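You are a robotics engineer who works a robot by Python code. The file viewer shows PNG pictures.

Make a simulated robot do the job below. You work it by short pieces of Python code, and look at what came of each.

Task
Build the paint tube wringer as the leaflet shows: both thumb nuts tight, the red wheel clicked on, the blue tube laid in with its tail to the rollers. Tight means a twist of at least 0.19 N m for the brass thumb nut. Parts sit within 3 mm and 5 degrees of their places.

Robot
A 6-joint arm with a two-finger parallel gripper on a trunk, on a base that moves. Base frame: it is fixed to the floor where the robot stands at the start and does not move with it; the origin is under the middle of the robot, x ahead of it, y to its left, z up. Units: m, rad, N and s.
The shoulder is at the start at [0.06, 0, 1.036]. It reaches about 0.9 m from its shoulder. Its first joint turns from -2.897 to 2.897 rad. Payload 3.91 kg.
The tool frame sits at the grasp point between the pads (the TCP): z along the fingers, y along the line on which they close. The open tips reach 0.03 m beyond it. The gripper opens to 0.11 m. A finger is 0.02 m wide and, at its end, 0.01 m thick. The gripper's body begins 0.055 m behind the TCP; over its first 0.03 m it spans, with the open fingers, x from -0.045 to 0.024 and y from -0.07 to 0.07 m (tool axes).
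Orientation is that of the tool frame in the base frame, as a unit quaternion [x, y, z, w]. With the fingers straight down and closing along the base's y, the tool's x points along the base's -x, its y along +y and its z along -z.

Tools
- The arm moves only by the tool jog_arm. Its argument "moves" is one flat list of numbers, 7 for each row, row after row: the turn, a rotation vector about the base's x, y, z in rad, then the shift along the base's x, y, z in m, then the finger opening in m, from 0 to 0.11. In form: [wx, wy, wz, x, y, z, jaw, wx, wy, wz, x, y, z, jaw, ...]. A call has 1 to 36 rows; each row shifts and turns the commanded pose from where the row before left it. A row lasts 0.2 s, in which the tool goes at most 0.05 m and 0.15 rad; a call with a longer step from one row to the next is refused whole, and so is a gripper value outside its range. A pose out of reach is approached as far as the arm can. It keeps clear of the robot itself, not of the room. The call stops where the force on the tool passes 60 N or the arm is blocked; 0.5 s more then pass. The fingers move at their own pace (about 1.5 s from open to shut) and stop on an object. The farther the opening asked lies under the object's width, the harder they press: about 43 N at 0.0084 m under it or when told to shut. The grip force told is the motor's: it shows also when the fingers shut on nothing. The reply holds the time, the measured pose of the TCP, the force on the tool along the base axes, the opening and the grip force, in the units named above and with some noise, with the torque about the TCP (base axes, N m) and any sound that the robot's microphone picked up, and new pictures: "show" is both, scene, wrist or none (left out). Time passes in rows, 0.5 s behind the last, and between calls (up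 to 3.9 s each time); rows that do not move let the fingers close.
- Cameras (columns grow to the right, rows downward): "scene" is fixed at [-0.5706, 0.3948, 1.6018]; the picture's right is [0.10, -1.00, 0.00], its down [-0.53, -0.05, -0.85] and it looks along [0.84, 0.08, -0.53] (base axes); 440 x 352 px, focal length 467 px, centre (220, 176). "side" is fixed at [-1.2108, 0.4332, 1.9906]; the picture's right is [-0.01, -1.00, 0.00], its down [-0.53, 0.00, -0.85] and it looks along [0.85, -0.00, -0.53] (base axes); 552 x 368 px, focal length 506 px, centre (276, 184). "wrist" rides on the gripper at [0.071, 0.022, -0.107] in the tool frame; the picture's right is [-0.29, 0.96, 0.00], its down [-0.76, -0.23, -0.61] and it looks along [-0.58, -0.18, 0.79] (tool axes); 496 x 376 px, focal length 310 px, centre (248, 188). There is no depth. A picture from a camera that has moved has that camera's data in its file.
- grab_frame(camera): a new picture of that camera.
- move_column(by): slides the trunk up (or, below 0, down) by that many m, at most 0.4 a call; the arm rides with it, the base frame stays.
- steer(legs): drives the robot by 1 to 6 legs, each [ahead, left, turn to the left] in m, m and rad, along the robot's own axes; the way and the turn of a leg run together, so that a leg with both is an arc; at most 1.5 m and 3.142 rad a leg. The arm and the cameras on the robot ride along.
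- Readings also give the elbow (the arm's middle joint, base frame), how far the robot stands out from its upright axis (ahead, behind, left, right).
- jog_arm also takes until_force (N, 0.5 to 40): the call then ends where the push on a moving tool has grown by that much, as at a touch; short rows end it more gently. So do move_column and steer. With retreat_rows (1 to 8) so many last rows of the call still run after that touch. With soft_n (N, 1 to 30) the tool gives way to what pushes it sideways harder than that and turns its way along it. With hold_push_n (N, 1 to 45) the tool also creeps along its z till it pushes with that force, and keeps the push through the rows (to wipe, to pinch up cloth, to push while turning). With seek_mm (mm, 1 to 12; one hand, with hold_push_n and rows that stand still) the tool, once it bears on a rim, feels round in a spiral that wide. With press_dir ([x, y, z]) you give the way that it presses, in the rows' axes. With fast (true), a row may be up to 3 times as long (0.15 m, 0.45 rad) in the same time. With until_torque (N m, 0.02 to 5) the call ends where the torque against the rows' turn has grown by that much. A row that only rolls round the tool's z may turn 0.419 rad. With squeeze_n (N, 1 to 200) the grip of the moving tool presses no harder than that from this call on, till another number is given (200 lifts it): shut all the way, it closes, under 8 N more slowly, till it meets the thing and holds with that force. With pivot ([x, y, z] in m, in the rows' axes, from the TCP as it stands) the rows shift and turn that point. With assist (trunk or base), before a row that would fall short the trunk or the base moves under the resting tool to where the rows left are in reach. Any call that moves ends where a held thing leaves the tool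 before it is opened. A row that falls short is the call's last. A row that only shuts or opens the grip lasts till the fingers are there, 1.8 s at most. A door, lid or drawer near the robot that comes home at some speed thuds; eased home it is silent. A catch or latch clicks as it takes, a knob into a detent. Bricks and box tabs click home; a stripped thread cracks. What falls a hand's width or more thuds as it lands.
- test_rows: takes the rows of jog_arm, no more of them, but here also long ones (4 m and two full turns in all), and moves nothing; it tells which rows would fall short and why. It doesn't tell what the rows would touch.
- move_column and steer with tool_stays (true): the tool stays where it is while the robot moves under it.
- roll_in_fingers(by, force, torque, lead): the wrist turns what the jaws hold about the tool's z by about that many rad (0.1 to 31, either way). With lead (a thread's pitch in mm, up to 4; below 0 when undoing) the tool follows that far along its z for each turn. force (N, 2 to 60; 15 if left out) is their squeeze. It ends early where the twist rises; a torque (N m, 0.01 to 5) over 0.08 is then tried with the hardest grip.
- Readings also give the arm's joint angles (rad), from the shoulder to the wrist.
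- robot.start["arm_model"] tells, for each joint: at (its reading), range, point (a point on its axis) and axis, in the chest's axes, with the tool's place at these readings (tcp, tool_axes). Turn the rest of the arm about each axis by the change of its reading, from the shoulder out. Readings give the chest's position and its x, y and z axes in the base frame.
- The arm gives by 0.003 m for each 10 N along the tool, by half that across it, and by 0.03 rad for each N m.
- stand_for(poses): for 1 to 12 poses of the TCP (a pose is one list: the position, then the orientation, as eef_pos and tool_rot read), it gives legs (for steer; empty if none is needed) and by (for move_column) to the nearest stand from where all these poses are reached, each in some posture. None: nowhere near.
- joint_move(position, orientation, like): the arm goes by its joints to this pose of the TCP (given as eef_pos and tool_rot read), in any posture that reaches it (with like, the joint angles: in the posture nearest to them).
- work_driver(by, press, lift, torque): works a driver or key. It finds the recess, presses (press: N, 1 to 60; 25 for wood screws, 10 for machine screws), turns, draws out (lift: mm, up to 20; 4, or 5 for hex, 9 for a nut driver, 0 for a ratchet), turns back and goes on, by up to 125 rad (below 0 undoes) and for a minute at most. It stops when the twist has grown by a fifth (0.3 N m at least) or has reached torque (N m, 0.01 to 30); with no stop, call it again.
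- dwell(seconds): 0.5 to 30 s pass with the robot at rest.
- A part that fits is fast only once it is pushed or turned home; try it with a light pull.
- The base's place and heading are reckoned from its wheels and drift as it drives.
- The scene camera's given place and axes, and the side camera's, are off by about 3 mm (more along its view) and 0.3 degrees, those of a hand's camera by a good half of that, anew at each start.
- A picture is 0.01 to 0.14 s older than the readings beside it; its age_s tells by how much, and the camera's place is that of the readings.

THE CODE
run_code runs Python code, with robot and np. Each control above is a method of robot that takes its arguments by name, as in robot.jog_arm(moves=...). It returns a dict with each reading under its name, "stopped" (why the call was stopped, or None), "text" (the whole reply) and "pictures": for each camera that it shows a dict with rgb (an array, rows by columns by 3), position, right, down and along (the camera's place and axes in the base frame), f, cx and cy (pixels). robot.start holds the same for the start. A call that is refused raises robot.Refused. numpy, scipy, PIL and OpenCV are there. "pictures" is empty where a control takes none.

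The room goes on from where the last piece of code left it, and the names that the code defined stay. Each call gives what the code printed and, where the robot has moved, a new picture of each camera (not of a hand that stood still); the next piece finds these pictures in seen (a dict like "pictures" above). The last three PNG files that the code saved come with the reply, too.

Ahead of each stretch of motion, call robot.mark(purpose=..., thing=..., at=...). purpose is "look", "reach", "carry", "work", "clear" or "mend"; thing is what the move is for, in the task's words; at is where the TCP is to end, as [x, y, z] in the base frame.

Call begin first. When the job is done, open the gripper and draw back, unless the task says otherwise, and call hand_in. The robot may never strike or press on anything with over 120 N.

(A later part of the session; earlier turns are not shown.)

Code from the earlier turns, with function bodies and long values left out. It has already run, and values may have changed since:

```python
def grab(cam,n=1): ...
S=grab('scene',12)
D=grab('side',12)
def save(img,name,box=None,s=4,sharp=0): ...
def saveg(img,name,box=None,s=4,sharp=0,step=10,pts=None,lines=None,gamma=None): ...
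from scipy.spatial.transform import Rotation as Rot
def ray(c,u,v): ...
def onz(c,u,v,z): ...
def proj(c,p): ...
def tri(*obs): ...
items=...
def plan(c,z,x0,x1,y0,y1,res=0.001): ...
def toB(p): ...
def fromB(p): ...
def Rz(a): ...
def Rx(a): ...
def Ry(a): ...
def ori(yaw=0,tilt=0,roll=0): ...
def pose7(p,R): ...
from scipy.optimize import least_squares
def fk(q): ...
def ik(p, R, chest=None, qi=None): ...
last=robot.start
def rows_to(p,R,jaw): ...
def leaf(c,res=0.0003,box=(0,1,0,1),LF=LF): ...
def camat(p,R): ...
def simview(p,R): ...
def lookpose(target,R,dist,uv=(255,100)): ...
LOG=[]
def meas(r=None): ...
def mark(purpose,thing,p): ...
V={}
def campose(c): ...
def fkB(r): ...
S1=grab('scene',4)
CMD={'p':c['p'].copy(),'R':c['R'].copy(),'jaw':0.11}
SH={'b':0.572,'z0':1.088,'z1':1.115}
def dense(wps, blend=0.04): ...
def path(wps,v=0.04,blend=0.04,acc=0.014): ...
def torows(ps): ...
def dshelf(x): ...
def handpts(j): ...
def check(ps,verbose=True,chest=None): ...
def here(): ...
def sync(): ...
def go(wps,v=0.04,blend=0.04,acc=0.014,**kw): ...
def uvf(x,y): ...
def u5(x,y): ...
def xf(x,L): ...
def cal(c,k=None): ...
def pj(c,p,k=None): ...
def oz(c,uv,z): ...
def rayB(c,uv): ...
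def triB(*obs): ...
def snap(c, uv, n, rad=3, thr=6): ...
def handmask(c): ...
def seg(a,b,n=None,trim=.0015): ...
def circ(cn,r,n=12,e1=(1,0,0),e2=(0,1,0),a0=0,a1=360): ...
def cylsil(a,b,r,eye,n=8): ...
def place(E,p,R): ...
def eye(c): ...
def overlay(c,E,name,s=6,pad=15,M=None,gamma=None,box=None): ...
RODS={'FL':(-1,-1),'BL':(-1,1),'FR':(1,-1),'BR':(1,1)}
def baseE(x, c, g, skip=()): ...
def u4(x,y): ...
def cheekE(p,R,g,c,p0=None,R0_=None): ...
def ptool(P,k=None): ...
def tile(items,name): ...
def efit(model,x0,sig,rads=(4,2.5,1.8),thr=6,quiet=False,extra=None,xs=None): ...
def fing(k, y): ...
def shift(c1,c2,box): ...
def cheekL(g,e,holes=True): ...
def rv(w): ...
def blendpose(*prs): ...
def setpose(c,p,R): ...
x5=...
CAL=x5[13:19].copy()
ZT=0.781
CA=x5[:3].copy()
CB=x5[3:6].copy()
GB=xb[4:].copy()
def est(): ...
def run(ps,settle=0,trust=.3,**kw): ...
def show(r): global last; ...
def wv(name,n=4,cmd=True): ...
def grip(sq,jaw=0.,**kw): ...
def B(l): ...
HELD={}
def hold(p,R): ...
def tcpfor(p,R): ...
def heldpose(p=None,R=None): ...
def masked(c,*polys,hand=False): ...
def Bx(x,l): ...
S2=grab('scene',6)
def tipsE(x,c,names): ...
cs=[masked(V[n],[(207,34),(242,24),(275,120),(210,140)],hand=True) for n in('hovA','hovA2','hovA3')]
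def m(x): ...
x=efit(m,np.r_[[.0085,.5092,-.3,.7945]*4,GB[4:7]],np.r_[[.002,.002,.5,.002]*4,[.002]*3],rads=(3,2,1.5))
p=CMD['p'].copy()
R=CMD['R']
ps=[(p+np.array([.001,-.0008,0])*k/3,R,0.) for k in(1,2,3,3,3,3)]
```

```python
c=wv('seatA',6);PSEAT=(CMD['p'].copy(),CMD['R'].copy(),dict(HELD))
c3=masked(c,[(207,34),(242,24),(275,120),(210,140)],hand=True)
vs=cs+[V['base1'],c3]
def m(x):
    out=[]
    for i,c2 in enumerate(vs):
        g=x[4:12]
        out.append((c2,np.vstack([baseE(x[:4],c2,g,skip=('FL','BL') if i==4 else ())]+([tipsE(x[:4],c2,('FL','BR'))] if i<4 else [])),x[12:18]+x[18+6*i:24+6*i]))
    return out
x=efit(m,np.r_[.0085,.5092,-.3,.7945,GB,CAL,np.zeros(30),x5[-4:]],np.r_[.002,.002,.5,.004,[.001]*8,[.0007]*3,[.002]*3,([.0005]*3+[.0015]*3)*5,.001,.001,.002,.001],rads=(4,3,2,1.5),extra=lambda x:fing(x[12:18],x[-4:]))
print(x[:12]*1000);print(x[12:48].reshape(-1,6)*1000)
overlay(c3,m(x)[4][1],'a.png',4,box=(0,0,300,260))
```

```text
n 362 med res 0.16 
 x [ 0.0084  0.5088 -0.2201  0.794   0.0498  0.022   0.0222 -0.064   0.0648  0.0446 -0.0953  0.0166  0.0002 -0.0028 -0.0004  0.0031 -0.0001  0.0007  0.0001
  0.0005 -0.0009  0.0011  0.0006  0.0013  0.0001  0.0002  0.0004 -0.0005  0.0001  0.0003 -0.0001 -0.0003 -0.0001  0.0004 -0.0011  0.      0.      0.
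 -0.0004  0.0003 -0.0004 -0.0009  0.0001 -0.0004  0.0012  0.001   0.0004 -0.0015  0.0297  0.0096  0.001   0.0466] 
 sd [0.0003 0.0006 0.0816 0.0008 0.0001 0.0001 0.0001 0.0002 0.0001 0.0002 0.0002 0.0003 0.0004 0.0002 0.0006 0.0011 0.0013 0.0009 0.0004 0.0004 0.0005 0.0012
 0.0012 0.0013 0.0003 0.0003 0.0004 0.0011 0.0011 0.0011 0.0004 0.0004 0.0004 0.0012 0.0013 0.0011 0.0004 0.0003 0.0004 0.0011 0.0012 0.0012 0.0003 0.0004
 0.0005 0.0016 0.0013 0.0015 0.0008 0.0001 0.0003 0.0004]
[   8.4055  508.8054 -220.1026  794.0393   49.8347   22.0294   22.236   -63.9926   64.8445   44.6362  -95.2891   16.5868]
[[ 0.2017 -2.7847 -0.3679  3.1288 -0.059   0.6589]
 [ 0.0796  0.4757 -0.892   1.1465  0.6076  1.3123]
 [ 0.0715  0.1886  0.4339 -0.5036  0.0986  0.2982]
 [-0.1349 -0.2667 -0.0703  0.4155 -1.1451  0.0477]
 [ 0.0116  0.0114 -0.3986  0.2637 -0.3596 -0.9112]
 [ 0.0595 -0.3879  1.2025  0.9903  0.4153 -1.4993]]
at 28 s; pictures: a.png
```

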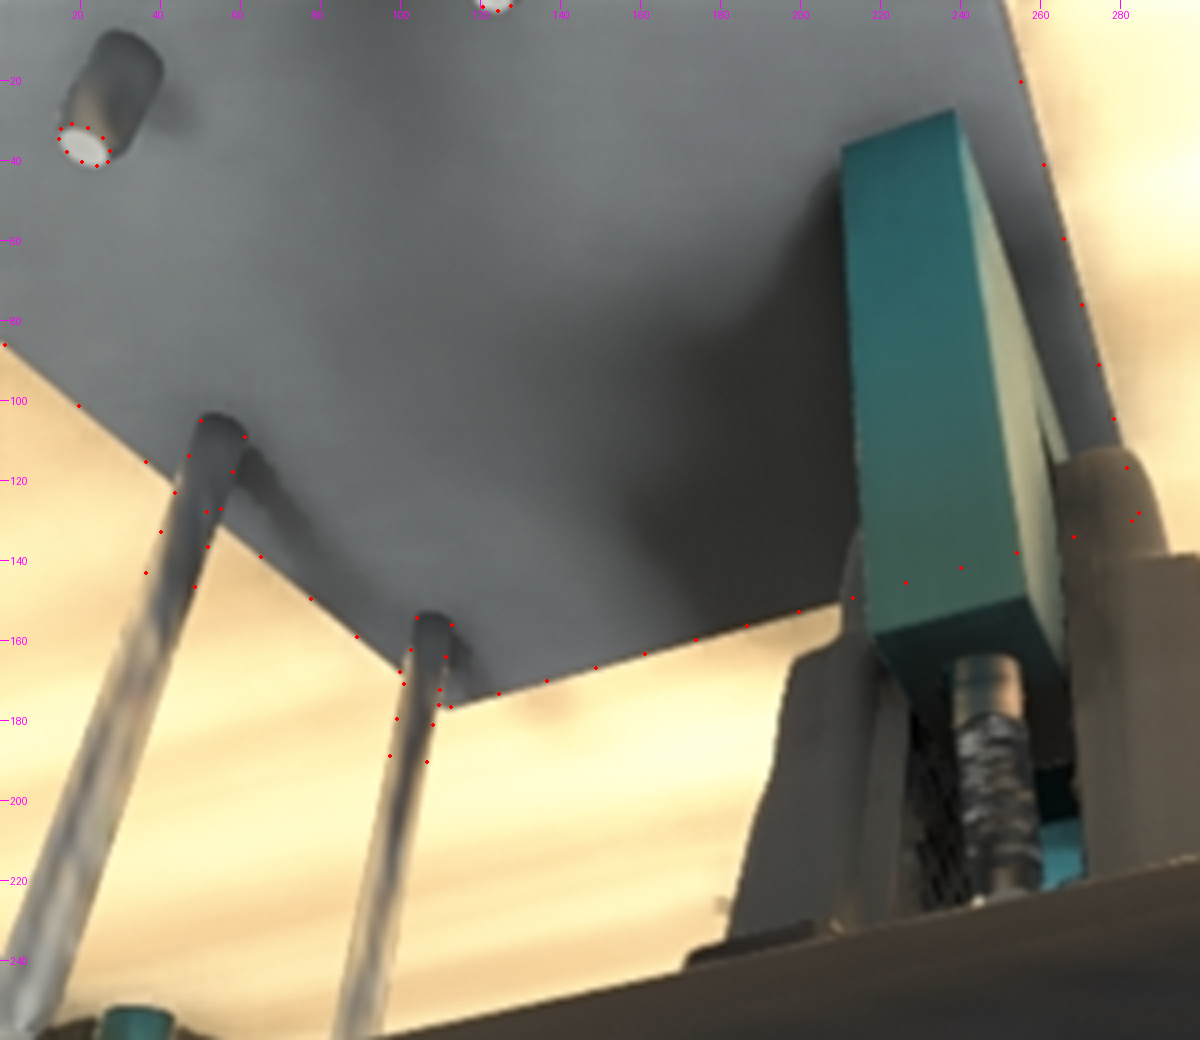

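```python
XB=np.array([.0084,.5089,-.22,.7945]);GB=np.array([.05,.022,.022,-.064,.0648,.0446,-.0953,.0165]);CAL=(CAL+x[12:18])/2
GC=np.array([.0138,.0639,.0718,.011,.022,.0033])
mark('clear','side cheek',CMD['p']+[0,-.02,.09])
run([(CMD['p'],CMD['R'],.034)])
Rg=ori(CB[2],20);pg=xf(CB,[0,-.005,.842])
mark('reach','second side cheek',pg)
go([(CMD['p']+[0,-.02,.10],None,.04),((.13,.49,.965),ori(-15,20),.045),(pg-Rg[:,2]*.09,Rg,.045),(pg-Rg[:,2]*.05,Rg,.045)],settle=2,blend=.05)
c=wv('preB',6)
p0=np.r_[CB[:2],ZT]
x=efit(lambda x:[(c,cheekE(x[:3],Rz(x[3]),GC,c,p0,Rz(CB[2])))],np.r_[p0,CB[2]],[.003,.003,.003,1],rads=(4,3,2,1.5))
overlay(c,cheekE(x[:3],Rz(x[3]),GC,c),'a.png',6)
```

```text
t 28.9 p [-0.0401  0.5037  0.8551] F [-1.1  0.2 -0.6] T [ 0.    0.   -0.01] open 0.0337 grip 0.1 stop None {'mean force': [-0.13, -0.02, -0.41]}
   est [-0.0402  0.5037  0.8555] err mm [ 1.5 -0.9 -1.4] rot deg [-0.03  0.02  0.02]
rows 15 shelf 0.057 wall 0.177 bench 0.0572 ikerr 0.0000 q5 0.61..0.93 q6 -0.23..0.02 dq 0.21 qend [ 0.39  0.57  0.    1.4   0.05  0.82 -0.13]
t 32.6 p [0.3134 0.5229 0.8887] F [ 1.1 -0.1  0.4] T [-0.01 -0.01  0.  ] open 0.0446 grip 0.0 stop None {'mean force': [0.37, 0.42, -0.15]}
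   est [0.3137 0.5234 0.8889] err mm [ 0.9 -0.2 -0.1] rot deg [-0.02 -0.25  0.15]
n 103 med res 0.18 
 x [  0.3267   0.5418   0.7792 -36.02  ] 
 sd [0.0001 0.0001 0.0002 0.0606]
at 33 s; pictures: scene, wrist, side, a.png
```

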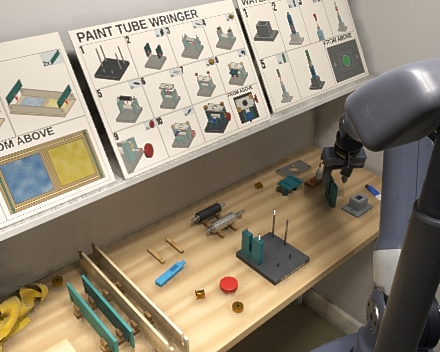

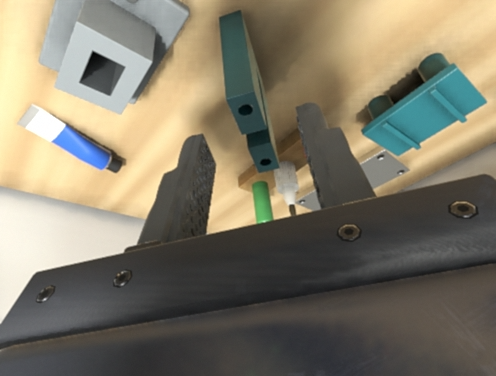

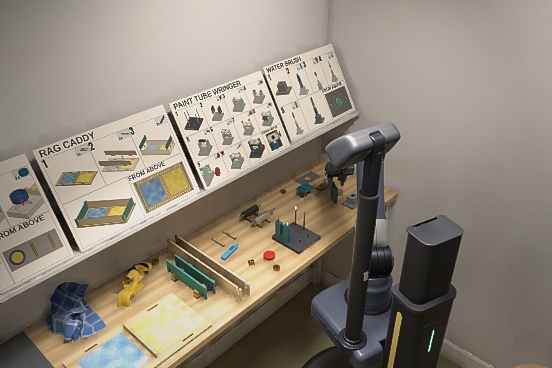

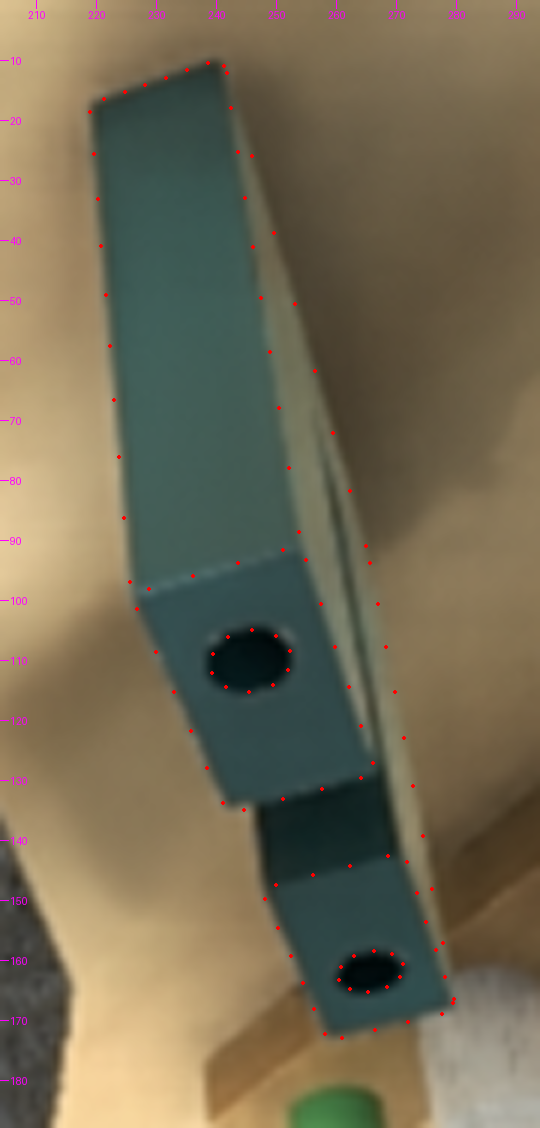

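```python
CB=np.array([x[0],x[1],x[3]]);zb=x[2];ZT=.7805
Rg=ori(CB[2],20);pg=xf(CB,[0,-.005,zb+.0615])
go([(pg,Rg,.03)],v=.025,acc=.01)
grip(40)
hold([CB[0],CB[1],zb],Rz(CB[2]));HELD['p'][1]=0
tg=tcpfor(B([.05,0,.104]),Rz(XB[2]))
mark('carry','second side cheek',tcpfor(B([.05,0,0]),Rz(XB[2]))[0])
go([(CMD['p']+[-.005,-.005,.06],None,None),((0.17,0.505,.98),ori(-15,20),None),(tg[0]+[.005,0,.018],tg[1],None),tg],settle=3)
c=wv('hovB',6)
c1=masked(c,[(262,112),(330,100),(330,240),(266,240)])
c2=masked(c,[(205,34),(242,22),(275,120),(210,140)],hand=True)
p0,R0h=heldpose()
x=efit(lambda x:[(c1,cheekE(x[:3],rv(x[3:6])@R0h,GC,c1,p0,R0h))],np.r_[p0,0,0,0],[.001,.001,.001,1,.3,.3],rads=(3,2,1.5))
ph,Rh=x[:3],rv(x[3:6])@R0h
overlay(c,np.vstack([cheekE(ph,Rh,GC,c),baseE(XB,c,GB),cheekE(B([-.05,0,0]),Rz(XB[2]),GC,c),tipsE(XB,c,('FR','FL'))]),'a.png',5)
```

```text
rows 4 shelf 0.069 wall 0.166 bench 0.0286 ikerr 0.0000 q5 0.73..0.81 q6 -0.13..-0.13 dq 0.07 qend [ 0.39  0.67 -0.    1.39  0.05  0.73 -0.13]
t 33.8 p [0.3254 0.5393 0.8403] F [-0.6  0.1 -0.4] T [0.02 0.02 0.02] open 0.0296 grip 0.0 stop None {}
   est [0.3252 0.5395 0.8399] err mm [ 1.5  1.7 -0.7] rot deg [-0.05 -0.07  0.06]
t 34.6 p [0.3254 0.5387 0.8408] F [1.4 0.1 2.2] T [-0.04 -0.01 -0.02] open 0.014 grip 42.7 stop None {'mean force': [0.29, -0.32, 0.8]}
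   est [0.3252 0.5388 0.8402] err mm [ 1.5  1.  -0.5] rot deg [-0.07 -0.09  0.06]
rows 11 shelf 0.046 wall 0.167 bench 0.0422 ikerr 0.0000 q5 0.76..1.00 q6 -0.36..-0.13 dq 0.17 qend [-0.03  0.13 -0.    1.74  0.12  0.94 -0.35]
t 37.5 p [0.0578 0.5042 0.9582] F [-0.4  0.6 -2. ] T [ 0.02 -0.02 -0.02] open 0.014 grip 43.0 stop None {'mean force': [-0.06, 0.31, -1.38]}
   est [0.0583 0.5044 0.9587] err mm [-0.1  0.7 -1.3] rot deg [-0.08  0.18  0.01]
n 58 med res 0.16 
 x [ 0.058   0.5074  0.8991 -0.0479  0.0924  0.142 ] 
 sd [0.0001 0.0001 0.0002 0.095  0.0535 0.099 ]
at 38 s; pictures: scene, wrist, side, a.png
```

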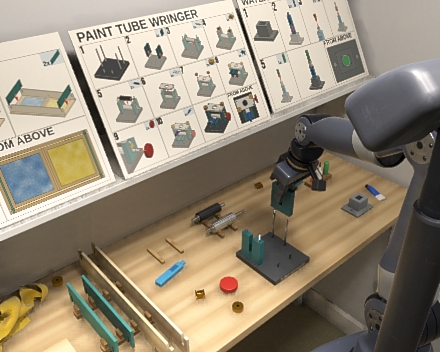

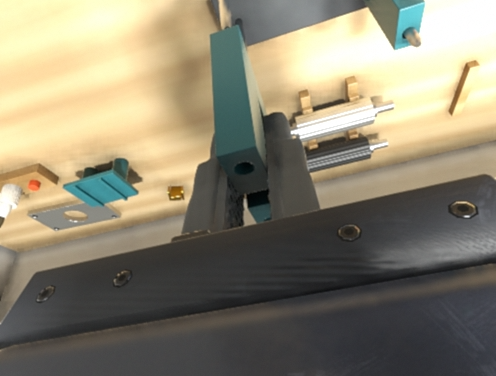

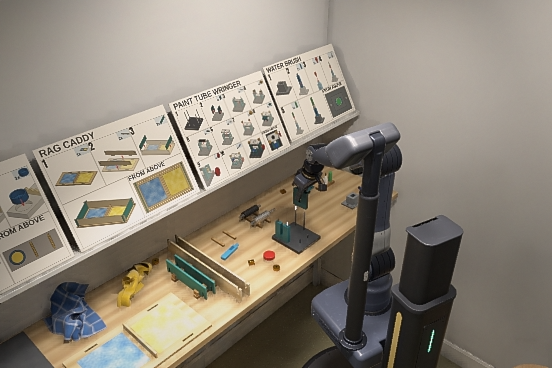

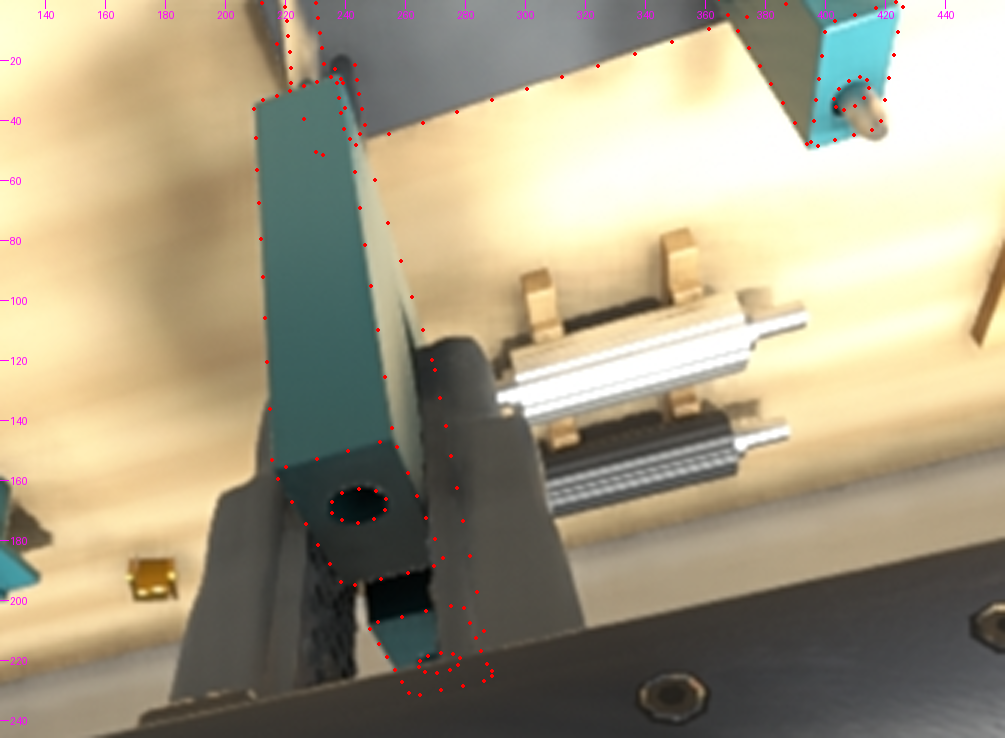

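```python
hold(ph,Rh)
def footE(x,names):
    return place(np.vstack([circ((RODS[n][0]*.05,RODS[n][1]*.022,0),.0028,5,a0=215,a1=325) for n in names]),np.array([x[0],x[1],x[3]]),Rz(x[2]))
def m(x): return [(c2,np.vstack([baseE(x,c2,GB,skip=('FL','BL')),footE(x,['BR']),cheekE(Bx(x,[-.05+x[4],x[5],0]),Rz(x[2]),GC,c2,B([-.05,0,0]),np.eye(3)),tipsE(x,c2,('FR',))]))]
xb=efit(m,np.r_[XB,0,0],[.001,.001,.15,.0007,.0003,.0003],rads=(3,2,1.5))
for j in(-1,1): print('hole',ph+Rh@[0,j*.022,0],'rod',Bx(xb,[.05,j*.022,.094]))
print(np.degrees(Rot.from_matrix(Rh).as_rotvec()))
overlay(c,m(xb)[0][1],'a.png',10,box=(190,0,280,80))
```

```text
n 64 med res 0.17 
 x [ 0.0091  0.5088 -0.0892  0.7942 -0.0005  0.0011] 
 sd [0.0001 0.0003 0.1014 0.0004 0.0003 0.0002]
hole [0.058  0.4854 0.8991] rod [0.0591 0.4868 0.8882]
hole [0.058  0.5294 0.8991] rod [0.0592 0.5308 0.8882]
[-0.0953  0.2018 -0.0736]
at 38 s; pictures: a.png
```

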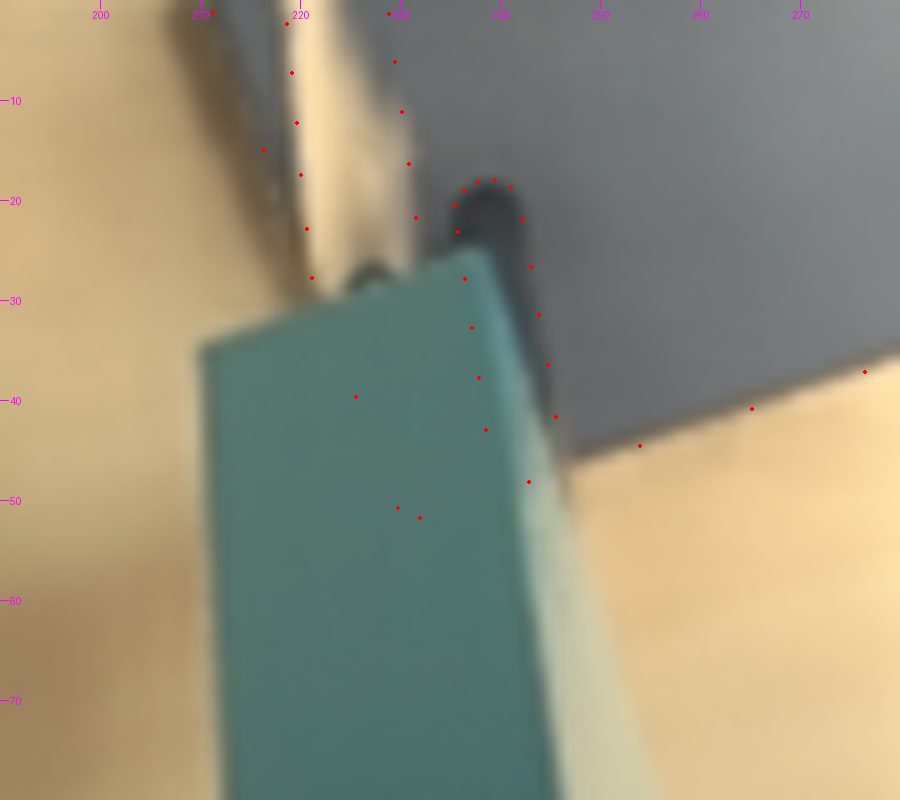

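```python
Rb=Rz(-.2);pt=np.array([.059,.5082,0])
r=go([tcpfor(pt+[0,0,.894],Rb),tcpfor(pt+[0,0,.872],Rb)],v=.003,acc=.003,blend=.004,until_force=7)
print(heldpose()[0])
if not r['stopped']:
    r=go([tcpfor(pt+[0,0,.791],Rb)],v=.005,acc=.005,until_force=8);print(heldpose()[0])
```

```text
rows 10 shelf 0.075 wall 0.280 bench 0.1204 ikerr 0.0000 q5 0.85..0.93 q6 -0.37..-0.36 dq 0.02 qend [-0.03  0.17 -0.    1.79  0.13  0.85 -0.37]
t 39.9 p [0.0591 0.5043 0.9328] F [-1.1  0.7 -1. ] T [0.03 0.07 0.01] open 0.014 grip 43.2 stop None {}
   est [0.059  0.5043 0.9322] err mm [-0.1 -0.4 -0.3] rot deg [0.24 0.01 0.09]
[0.059  0.5082 0.872 ]
rows 17 shelf 0.085 wall 0.280 bench 0.0394 ikerr 0.0000 q5 0.59..0.84 q6 -0.43..-0.37 dq 0.03 qend [-0.03  0.31  0.    1.91  0.18  0.59 -0.43]
t 44.0 p [0.0584 0.5039 0.8571] F [-2.1  1.2  0. ] T [-0.03  0.02 -0.04] open 0.014 grip 43.5 stop stopped in row 17: the force on the tool changed by as much as was asked; the commanded pose now lies on the row's line, as far along as the tool got {'stopped in row 17': "the force on the tool changed by as much as was asked; the commanded pose now lies on the row's line, as far along as the tool got"}
   est [0.0585 0.5034 0.8563] err mm [-0.6 -1.2  4.8] rot deg [ 0.24  0.02 -0.01]
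[0.0583 0.5073 0.7958]
at 44 s; pictures: scene, wrist, side
```

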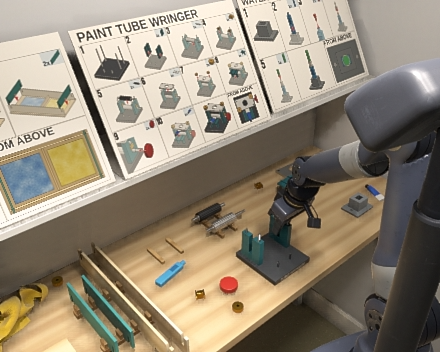

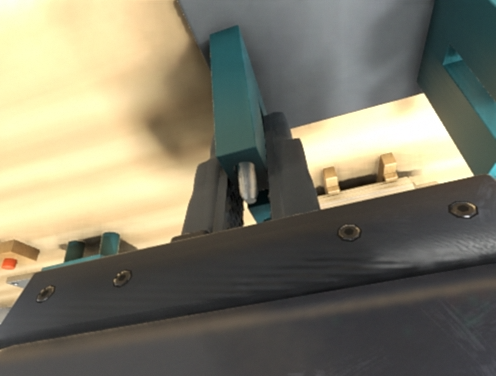

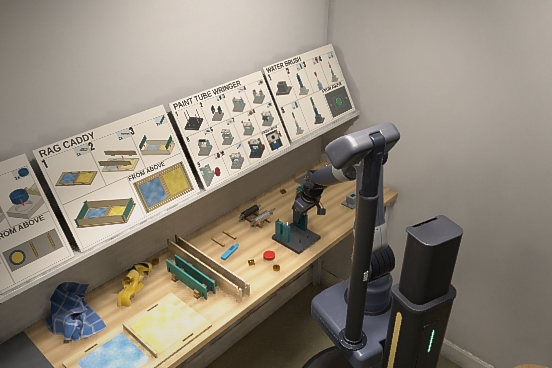

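```python
c=wv('seatB',6)
def onplane(c,uv,n,d):
    o,r_=rayB(c,uv);n=np.array(n,float);return o+r_*(d-o@n)/(r_@n)
kn=[(B([-.0648,-.0953,0]),(275,281.5),(298.8,251.5)),(B([-.0648,.0446,0]),(236,252.5),(271.8,236.2)),(B([.0648,.0446,0]),(270,231.7),(294,221.7)),(B([.0648,-.0953,0]),(309.7,257.3),(321,236.2)),
(B([-.05,.022,0]),(245.6,254),(278.5,236.5)),(B([-.05,-.022,0]),(258,263),None),(B([.05,.022,0]),(272.7,237.3),None),(B([.05,-.022,0]),(284.9,245.3),None),(B([-.022,-.064,0]),(278,266.6),(300.1,242.5)),(B([.022,-.064,0]),(290,258.6),(307.5,237.3)),
(B([-.05,.022,.085]),(246.5,228),(278.4,218.7)),(B([.05,-.022,.085]),(287.6,219.5),(304.5,212)),(B([.05,.022,.094]),(274.7,209),(295.8,205.3)),
(oz(V['v1'],u5(480,474),.788),(351.5,209.8),(347.5,204.5)),(oz(V['v1'],u5(147,613),.782),(379.8,201),None),
(xf(CA,[0,-.022,.852]),(336,211.4),(336.7,205.4)),(xf(CA,[0,.022,.852]),(342.6,203.8),(341,200)),(xf(CB,[0,-.022,.852]),(335.2,185.5),None),(xf(CB,[0,.022,.852]),(330,177.2),None)]
def adj(c,k):
    Q=Rot.from_rotvec(k[3:]).as_matrix();d=dict(c);d['position']=c['position']+k[:3]
    for n in('right','down','along'):d[n]=Q@c[n]
    return d
KS={}
for name,C,i in(('scene',S,1),('side',D,2)):
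    s=least_squares(lambda k:np.concatenate([proj(adj(C,k),fromB(o[0]))-o[i] for o in kn if o[i]]+[k/np.r_[[.005]*3,[.006]*3]*.3]),np.zeros(6),loss='soft_l1',f_scale=.5);KS[name]=s.x;print(s.x,s.fun.round(1))
SC=adj(S,KS['scene']);DC=adj(D,KS['side'])
def sv(name='scene',n=6):
    c=grab(name,n);c.pop('ims');c.pop('r');return adj(c,KS[name])
c=V['leaf']
for n,o in {'g1':((SC,(227.3,95.7)),(c,uvf(880,452))),'g2':((SC,(238.5,128.3)),(c,uvf(940,749))),'g3':((SC,(155.7,119)),(c,uvf(279,558)))}.items(): print(n,triB(*o))
for z in (1.08,1.09,1.1,1.11): print(z,oz(c,uvf(1488,747),z)[1],oz(SC,(280,122.5),z)[1],oz(SC,(280,117),z)[1])
for k,(u,v,h) in items.items():
    if not any(w in k for w in('base','rod','pin','cheek')): print(k,oz(SC,(u,v),ZT+h))
tile([(V['hovB'],(280,65,405,185),7,None),(V['seatB'],(410,0,496,130),6,.7)],'a.png')
saveg(S['rgb'],'b.png',(185,195,255,245),16)
tile([(V['v1'],(400,30,496,140),7,None),(V['hovA'],(165,105,305,175),5,None)],'c.png')
```

```text
[-0.0044  0.0033  0.0021  0.0024  0.0025 -0.0076] [ 0.5  0.2 -0.5 -0.2  0.1 -0.6  0.6 -0.2  0.1  0.1 -0.  -0.  -0.2  0.1 -0.1  0.1 -0.  -0.1 -0.2 -0.1  0.1  0.1 -0.4  0.2 -0.2  0.1 -0.3  0.4  0.5 -0.2  0.2
  0.1 -0.2 -0.2 -0.2 -0.   0.5  0.2 -0.3  0.2  0.1  0.1  0.1 -0.4]
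[-0.0051  0.0023  0.0026  0.0038 -0.0005 -0.004 ] [ 0.2  0.1 -0.3 -0.3 -0.4 -0.4 -0.1 -0.4 -0.1  0.1  0.   0.2  0.   0.1 -0.  -0.  -0.1 -0.  -0.   0.4  0.7  0.2  0.2 -0.1  0.1 -0.  -0.3  0.1  0.2  0.2 -0.
 -0.2]
g1 (array([-0.0006,  0.651 ,  1.1823]), [[-0.58, -0.99], [-1.07, -2.73]])
g2 (array([-0.0021,  0.6073,  1.1117]), [[0.12, 0.07], [0.21, 0.4]])
g3 (array([-0.2028,  0.6503,  1.186 ]), [[-0.33, -0.69], [-0.25, -1.52]])
1.08 0.6074075017432061 0.6063708012330208 0.6286082038816387
1.09 0.6007343945882281 0.5928450993948085 0.6146580314797121
1.1 0.59406128743325 0.579319397556596 0.6007078590777857
1.11 0.5873881802782721 0.5657936957183836 0.5867576866758589
wheel [-0.1547  0.4724  0.8105]
nut1 [-0.1758  0.4191  0.7955]
nut2 [-0.4431  0.7673  0.7955]
block1 [-0.2147  0.5061  0.7885]
block2 [0.2187 0.7388 0.7885]
steel L [-0.062   0.66    0.8055]
steel R [0.0783 0.6589 0.8055]
black L [-0.0621  0.7222  0.8055]
black R [0.0554 0.7191 0.8055]
tray [0.273  0.6577 0.8155]
plate [0.3847 0.7353 0.7835]
tube cap [0.4702 0.5089 0.7885]
tube tail [0.4523 0.4373 0.7805]
edge1 [-0.1598  0.3677  0.7805]
edge2 [0.0543 0.366  0.7805]
edge3 [0.3942 0.3623 0.7805]
back1 [-0.5611  0.8267  0.7805]
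back2 [-0.193   0.8161  0.7805]
back3 [0.231  0.8123 0.7805]
corner [0.5646 0.7877 0.7805]
blue thing [-0.2247  0.6093  0.7905]
board1 far [-0.34    0.7693  0.8505]
board1 near [-0.3413  0.3905  0.8505]
teal far [-0.4432  0.6932  0.8405]
at 44 s; pictures: a.png, b.png, c.png
```

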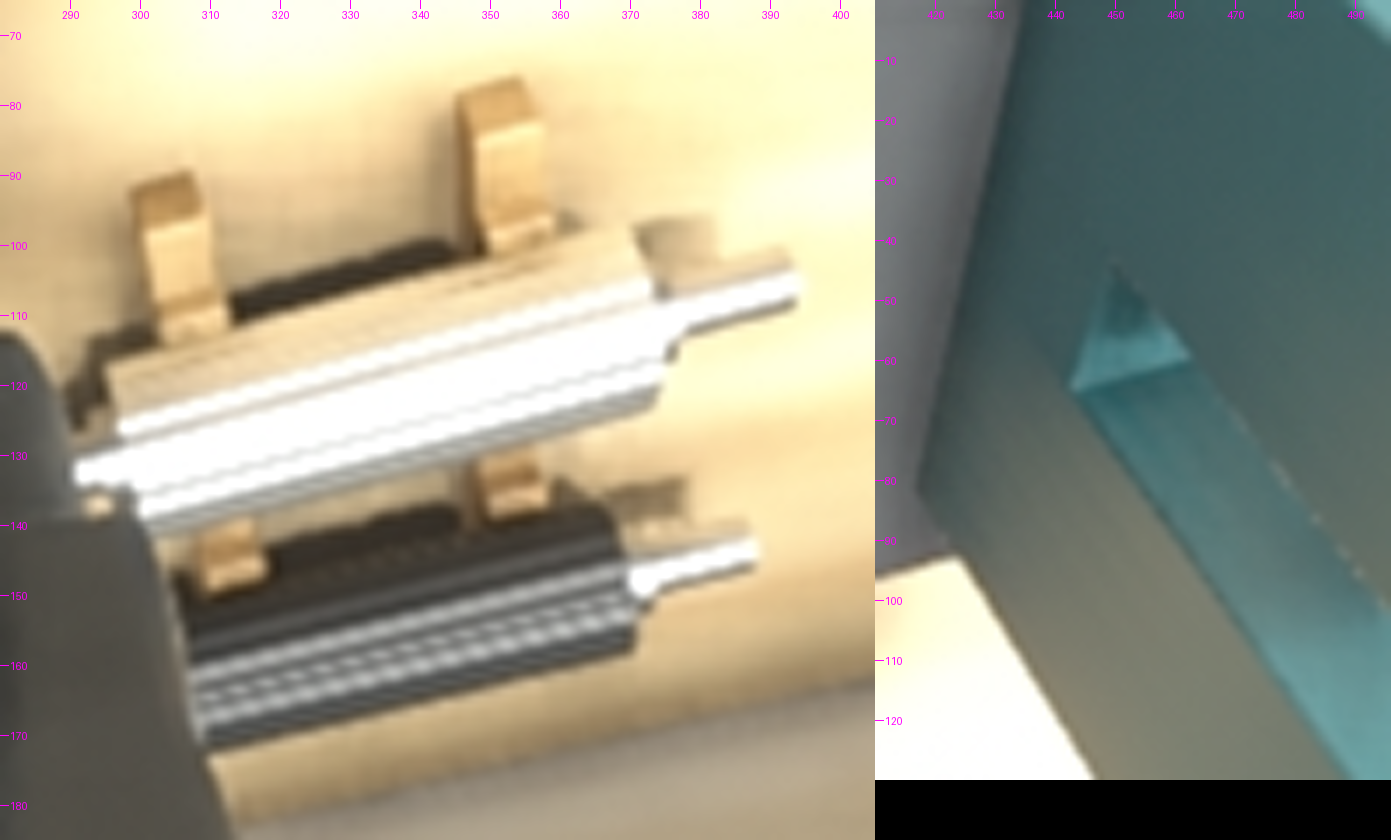

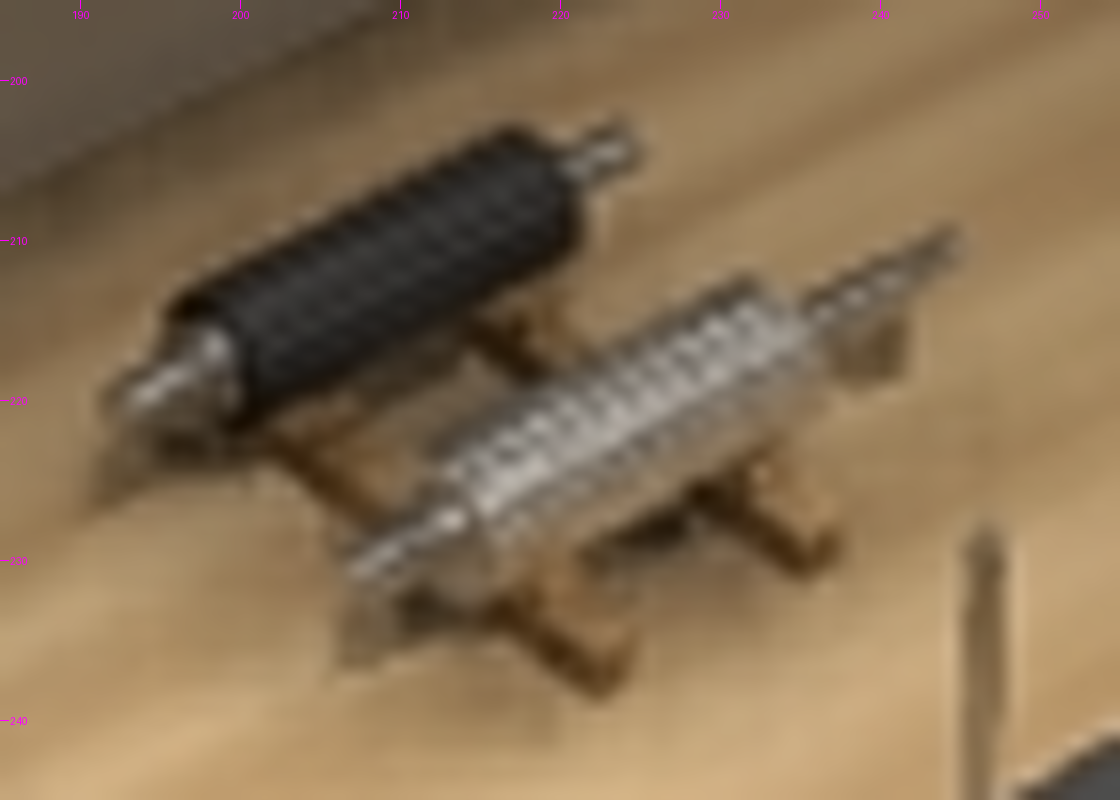

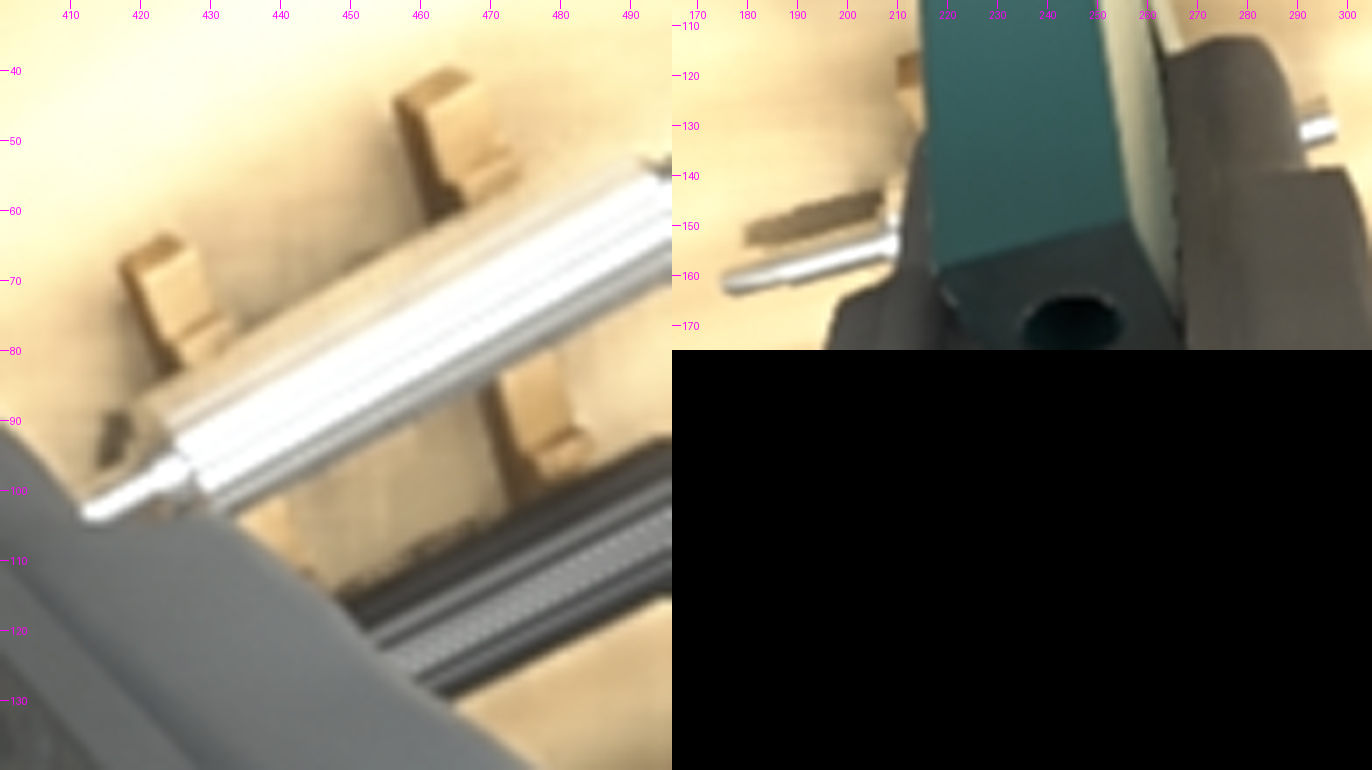

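```python
print('steel L',triB((V['hovB'],(393.5,104.5)),(SC,(207,230.7)),(V['hovA'],(297.3,128.5))))
print('steel R',triB((V['hovA'],(175.3,161)),(SC,(244.7,210.3))))
print('black L',triB((V['hovB'],(387.8,142.7)),(SC,(192.8,220.2))))
print('slot',onplane(V['seatB'],(449.8,44.3),(1,0,0),-.0347),onplane(V['seatB'],(442.3,65),(1,0,0),-.0347))
def rollE(p,R,c,g,long=True,right=True):
    r_,hl,jr=g[:3];e=(eye(c)-p)@R
    E=[cylsil((-hl,0,0),(hl,0,0),r_,e,12),cylsil((-.059,0,0),(-.045,0,0),jr,e,4)]
    if right:E.append(cylsil((.045,0,0),(.066 if long else .059,0,0),jr,e,4))
    return place(np.vstack(E),p,R)
for z in(.8,.805,.81):
    print(z,[oz(V['hovB'],uv,z)[:2] for uv in((393.5,104.5),(372,110),(297,129),(387.8,142.7),(369,147))],[oz(V['v1'],uv,z)[:2] for uv in((424,95),(490,62),(470,114))])
def boxpts(lo,hi,d=.004):
    g=np.stack(np.meshgrid(*[np.linspace(a,b,max(2,int((b-a)/d)+1)) for a,b in zip(lo,hi)],indexing='ij'),-1).reshape(-1,3)
    return g[(np.isclose(g,lo)|np.isclose(g,hi)).any(1)]
OBS={'cheeks':B(np.vstack([boxpts((s*.05-.007,-.032,0),(s*.05+.007,.032,.072)) for s in(-1,1)])),
'rods':B(np.vstack([boxpts((i*.05-.003,j*.022-.003,.072),(i*.05+.003,j*.022+.003,.095 if i*j>0 else .086)) for i,j in RODS.values()])),
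'base':B(boxpts((-.065,-.095,-.013),(.065,.045,0)))}
def handboxes(j):
    return {'body':((-.045,-.07,-.105),(.03,.07,-.055)),'cam':((.055,0,-.145),(.105,.045,-.092)),
    'f+':((-.01,j/2,.005),(.01,j/2+.0105,.03)),'f-':((-.01,-j/2-.0105,.005),(.01,-j/2,.03)),'F+':((-.011,j/2,-.055),(.011,j/2+.02,.005)),'F-':((-.011,-j/2-.02,-.055),(.011,-j/2,.005))}
def clear(ps,skip=()):
    out={}
    ps2=[]
    for a,b in zip([ps[0]]+ps[:-1],ps):
        ps2+=[((a[0]+b[0])/2,Rot.from_matrix([a[1],b[1]]).mean().as_matrix(),b[2]),b]
    for p,R,j in ps2:
        if j==0:j=last['opening']
        for n,Pn in OBS.items():
            if n in skip:continue
            q=(Pn-p)@R
            ds={h:np.linalg.norm(np.maximum(np.maximum(np.array(lo)-q,q-np.array(hi)),0),axis=1).min() for h,(lo,hi) in handboxes(j).items()}
            ds['wrist']=np.hypot(np.maximum(np.hypot(q[:,0],q[:,1])-.042,0),np.maximum(np.maximum(-.245-q[:,2],q[:,2]+.105),0)).min()
            h=min(ds,key=ds.get)
            if n not in out or ds[h]<out[n][1]:out[n]=(h,ds[h])
    print('   clear',{n:(h,round(float(d)*1000,1)) for n,(h,d) in out.items() if d<.03});return min(d for h,d in out.values())
def boxE(lo,hi):
    C=lambda i:[(lo,hi)[(i>>k)&1][k] for k in range(3)]
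    return np.vstack([seg(C(i),C(i|1<<k),8,0) for i in range(8) for k in range(3) if not i>>k&1])
c=V['hovA2'];S2c=adj(S2,KS['scene'])
overlay(S2c,place(np.vstack([boxE(*b) for b in handboxes(.014).values()]),c['p'],c['R']),'a.png',10)
c=V['v1'];S1c=adj(S1,KS['scene']);q,e,pts=ik(c['p'],c['R'],(LOG[0]['chest position'],.486))
overlay(S1c,np.vstack([place(np.vstack([boxE(*b) for b in handboxes(.11).values()]),c['p'],c['R']),cylsil(pts[4],pts[5],.04,eye(S1c),20),circ(pts[5],.04,30,toB(S1c['right']),toB(S1c['down']))]),'b.png',8)
```

```text
steel L (array([-0.0657,  0.6553,  0.8084]), [[0.5, -0.0], [0.05, 0.33], [-0.45, 0.96]])
steel R (array([0.0776, 0.6571, 0.805 ]), [[0.0, 0.56], [0.05, 0.18]])
black L (array([-0.065 ,  0.717 ,  0.8089]), [[0.05, 0.31], [0.04, 0.08]])
slot [-0.0347  0.5029  0.816 ] [-0.0347  0.5146  0.8149]
0.8 [array([-0.0691,  0.6646]), array([-0.0471,  0.6641]), array([0.0337, 0.662 ]), array([-0.069 ,  0.7288]), array([-0.0466,  0.728 ])] [array([0.031 , 0.6573]), array([-0.0459,  0.6627]), array([-0.0107,  0.7197])]
0.805 [array([-0.0668,  0.659 ]), array([-0.0453,  0.6585]), array([0.0338, 0.6565]), array([-0.0667,  0.7219]), array([-0.0448,  0.721 ])] [array([0.0323, 0.6541]), array([-0.0437,  0.6594]), array([-0.0089,  0.7157])]
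0.81 [array([-0.0645,  0.6534]), array([-0.0434,  0.6529]), array([0.0339, 0.6509]), array([-0.0644,  0.7149]), array([-0.043 ,  0.7141])] [array([0.0335, 0.6509]), array([-0.0415,  0.6561]), array([-0.0072,  0.7117])]
at 44 s; pictures: a.png, b.png
```

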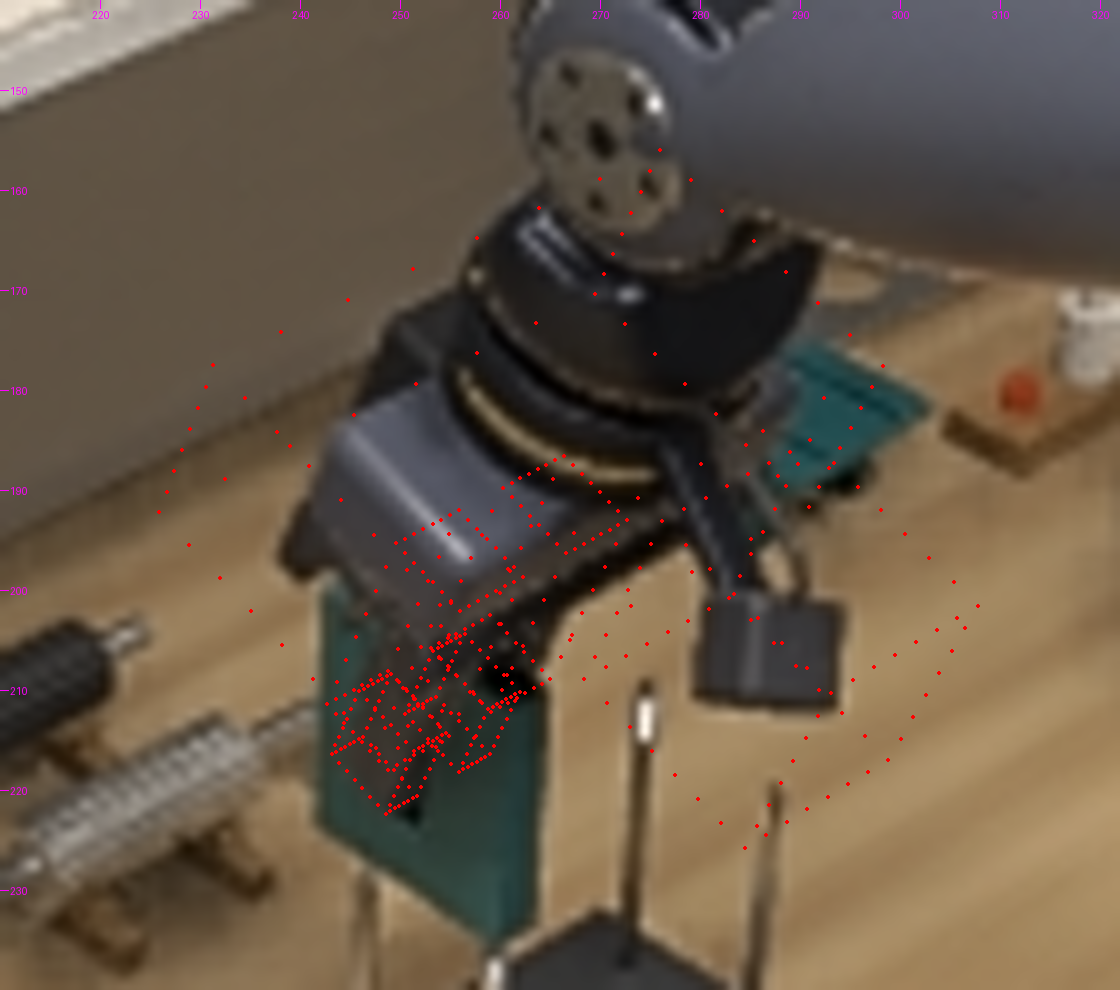

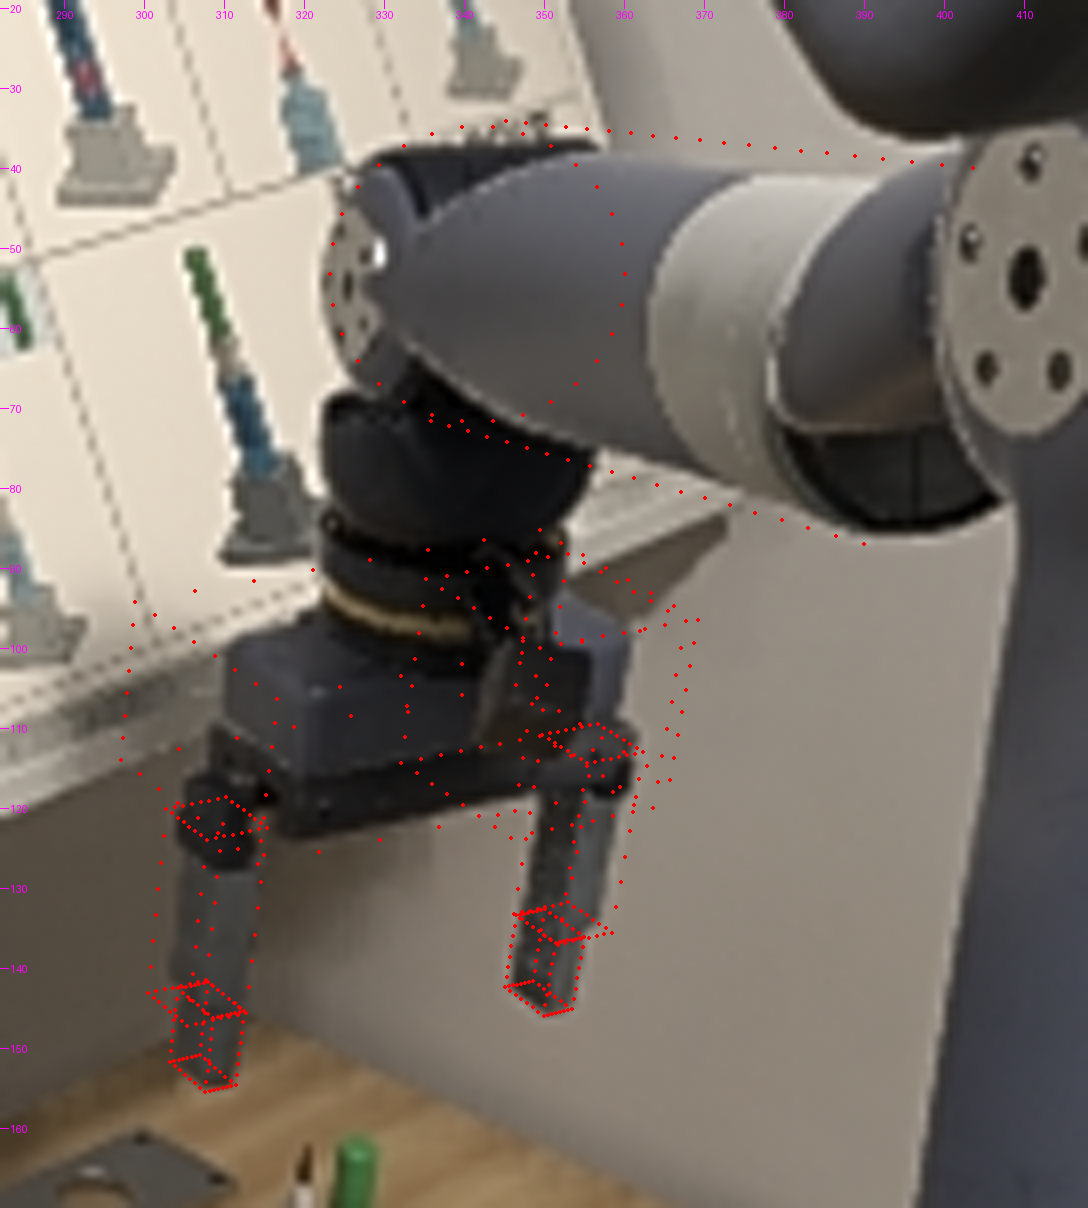

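```python
SH.update(b=.587,z0=1.09,z1=1.11)
def handboxes(j):
    return {'body':((-.045,-.063,-.105),(.026,.063,-.055)),'cam':((.056,.005,-.14),(.096,.04,-.095)),
    'f+':((-.01,j/2,.005),(.01,j/2+.0105,.03)),'f-':((-.01,-j/2-.0105,.005),(.01,-j/2,.03)),'F+':((-.011,j/2,-.055),(.011,j/2+.017,.005)),'F-':((-.011,-j/2-.017,-.055),(.011,-j/2,.005))}
def check(ps,verbose=True,chest=None,q=None):
    q=np.array(last['joint angles']) if q is None else q;ms=9;mw=9;mb=9;me=0;q5=[];dq=0;q6=[];q3=9
    for p,R,j in ps:
        q2,e,pts=ik(p,R,chest,q);dq=max(dq,np.abs(q2-q).max());q=q2;me=max(me,e);q5.append(q[5]);q6.append(q[6]);q3=min(q3,q[3])
        t=np.linspace(0,1,25)[:,None]
        arm=np.vstack([pts[3]+(pts[4]-pts[3])*t,pts[4]+(pts[5]-pts[4])*t,pts[5]+R[:,2]*.1*t])
        h=p+handpts(j if j>0 else last['opening'])@R.T
        ms=min(ms,dshelf(arm).min()-.041,dshelf(h).min());mw=min(mw,.81-h[:,1].max(),.56-h[:,0].max());mb=min(mb,h[:,2].min()-ZT)
    if verbose: print('rows',len(ps),'shelf %.3f wall %.3f bench %.4f ikerr %.4f elbow %.2f q5 %.2f..%.2f q6 %.2f..%.2f dq %.2f'%(ms,mw,mb,me,q3,min(q5),max(q5),min(q6),max(q6),dq));clear(ps)
    return ms,mw,mb,me
def trial(wps,**kw): ps=path(wps,**kw);check(ps);return ps
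PS=np.array([-.0053,.655,.8075]);Rg=ori(-.8,22,90);pg=PS-Rg[:,2]*.022
CMD['jaw']=.034
wps=[(CMD['p']+[0,-.012,.085],None,.04),((.01,.54,.94),ori(0,25,85),.046),(pg-Rg[:,2]*.04+[0,-.008,-.002],ori(-.8,26,90),.046)]
ps=trial(wps);ps=trial(wps+[(pg,Rg,.042)])
```

```text
rows 19 shelf 0.027 wall 0.143 bench 0.0411 ikerr 0.0000 elbow 1.62 q5 0.56..0.87 q6 -0.42..1.46 dq 0.14
   clear {'cheeks': ('f+', 10.3), 'rods': ('body', 11.8)}
rows 20 shelf 0.026 wall 0.119 bench 0.0080 ikerr 0.0000 elbow 1.52 q5 0.58..0.87 q6 -0.42..1.48 dq 0.15
   clear {'cheeks': ('f+', 10.3), 'rods': ('body', 11.7)}
at 44 s; pictures: none, as the robot has not moved
```

```python
mark('clear','second side cheek',CMD['p']+[0,-.012,.085])
run([(CMD['p'],CMD['R'],.034)])
mark('reach','steel roller',pg)
go(wps,settle=2)
c=wv('preS',6)
overlay(c,rollE(PS,Rz(-.8),c,(.014,.039,.005)),'a.png',5,pad=50)
```

```text
t 44.5 p [0.059  0.5038 0.8566] F [-0.4 -0.6 -0.6] T [ 0.01 -0.   -0.03] open 0.0339 grip 0.0 stop None {'mean force': [-0.82, 0.27, -0.23]}
   est [0.059  0.5037 0.8563] err mm [ 0.4  0.3 -0.1] rot deg [-0.04 -0.   -0.01]
rows 19 shelf 0.027 wall 0.143 bench 0.0411 ikerr 0.0000 elbow 1.62 q5 0.56..0.87 q6 -0.42..1.46 dq 0.14
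   clear {'cheeks': ('f+', 10.3), 'rods': ('body', 11.8)}
t 48.8 p [-0.0056  0.6258  0.8639] F [ 0.5 -0.4  0. ] T [-0.01 -0.01  0.  ] open 0.0457 grip 0.0 stop None {'mean force': [-0.33, 0.18, -0.16]}
   est [-0.0056  0.6259  0.8635] err mm [-0.   2.2  0.5] rot deg [-0.1   0.09  0.04]
at 49 s; pictures: scene, wrist, side, a.png
```

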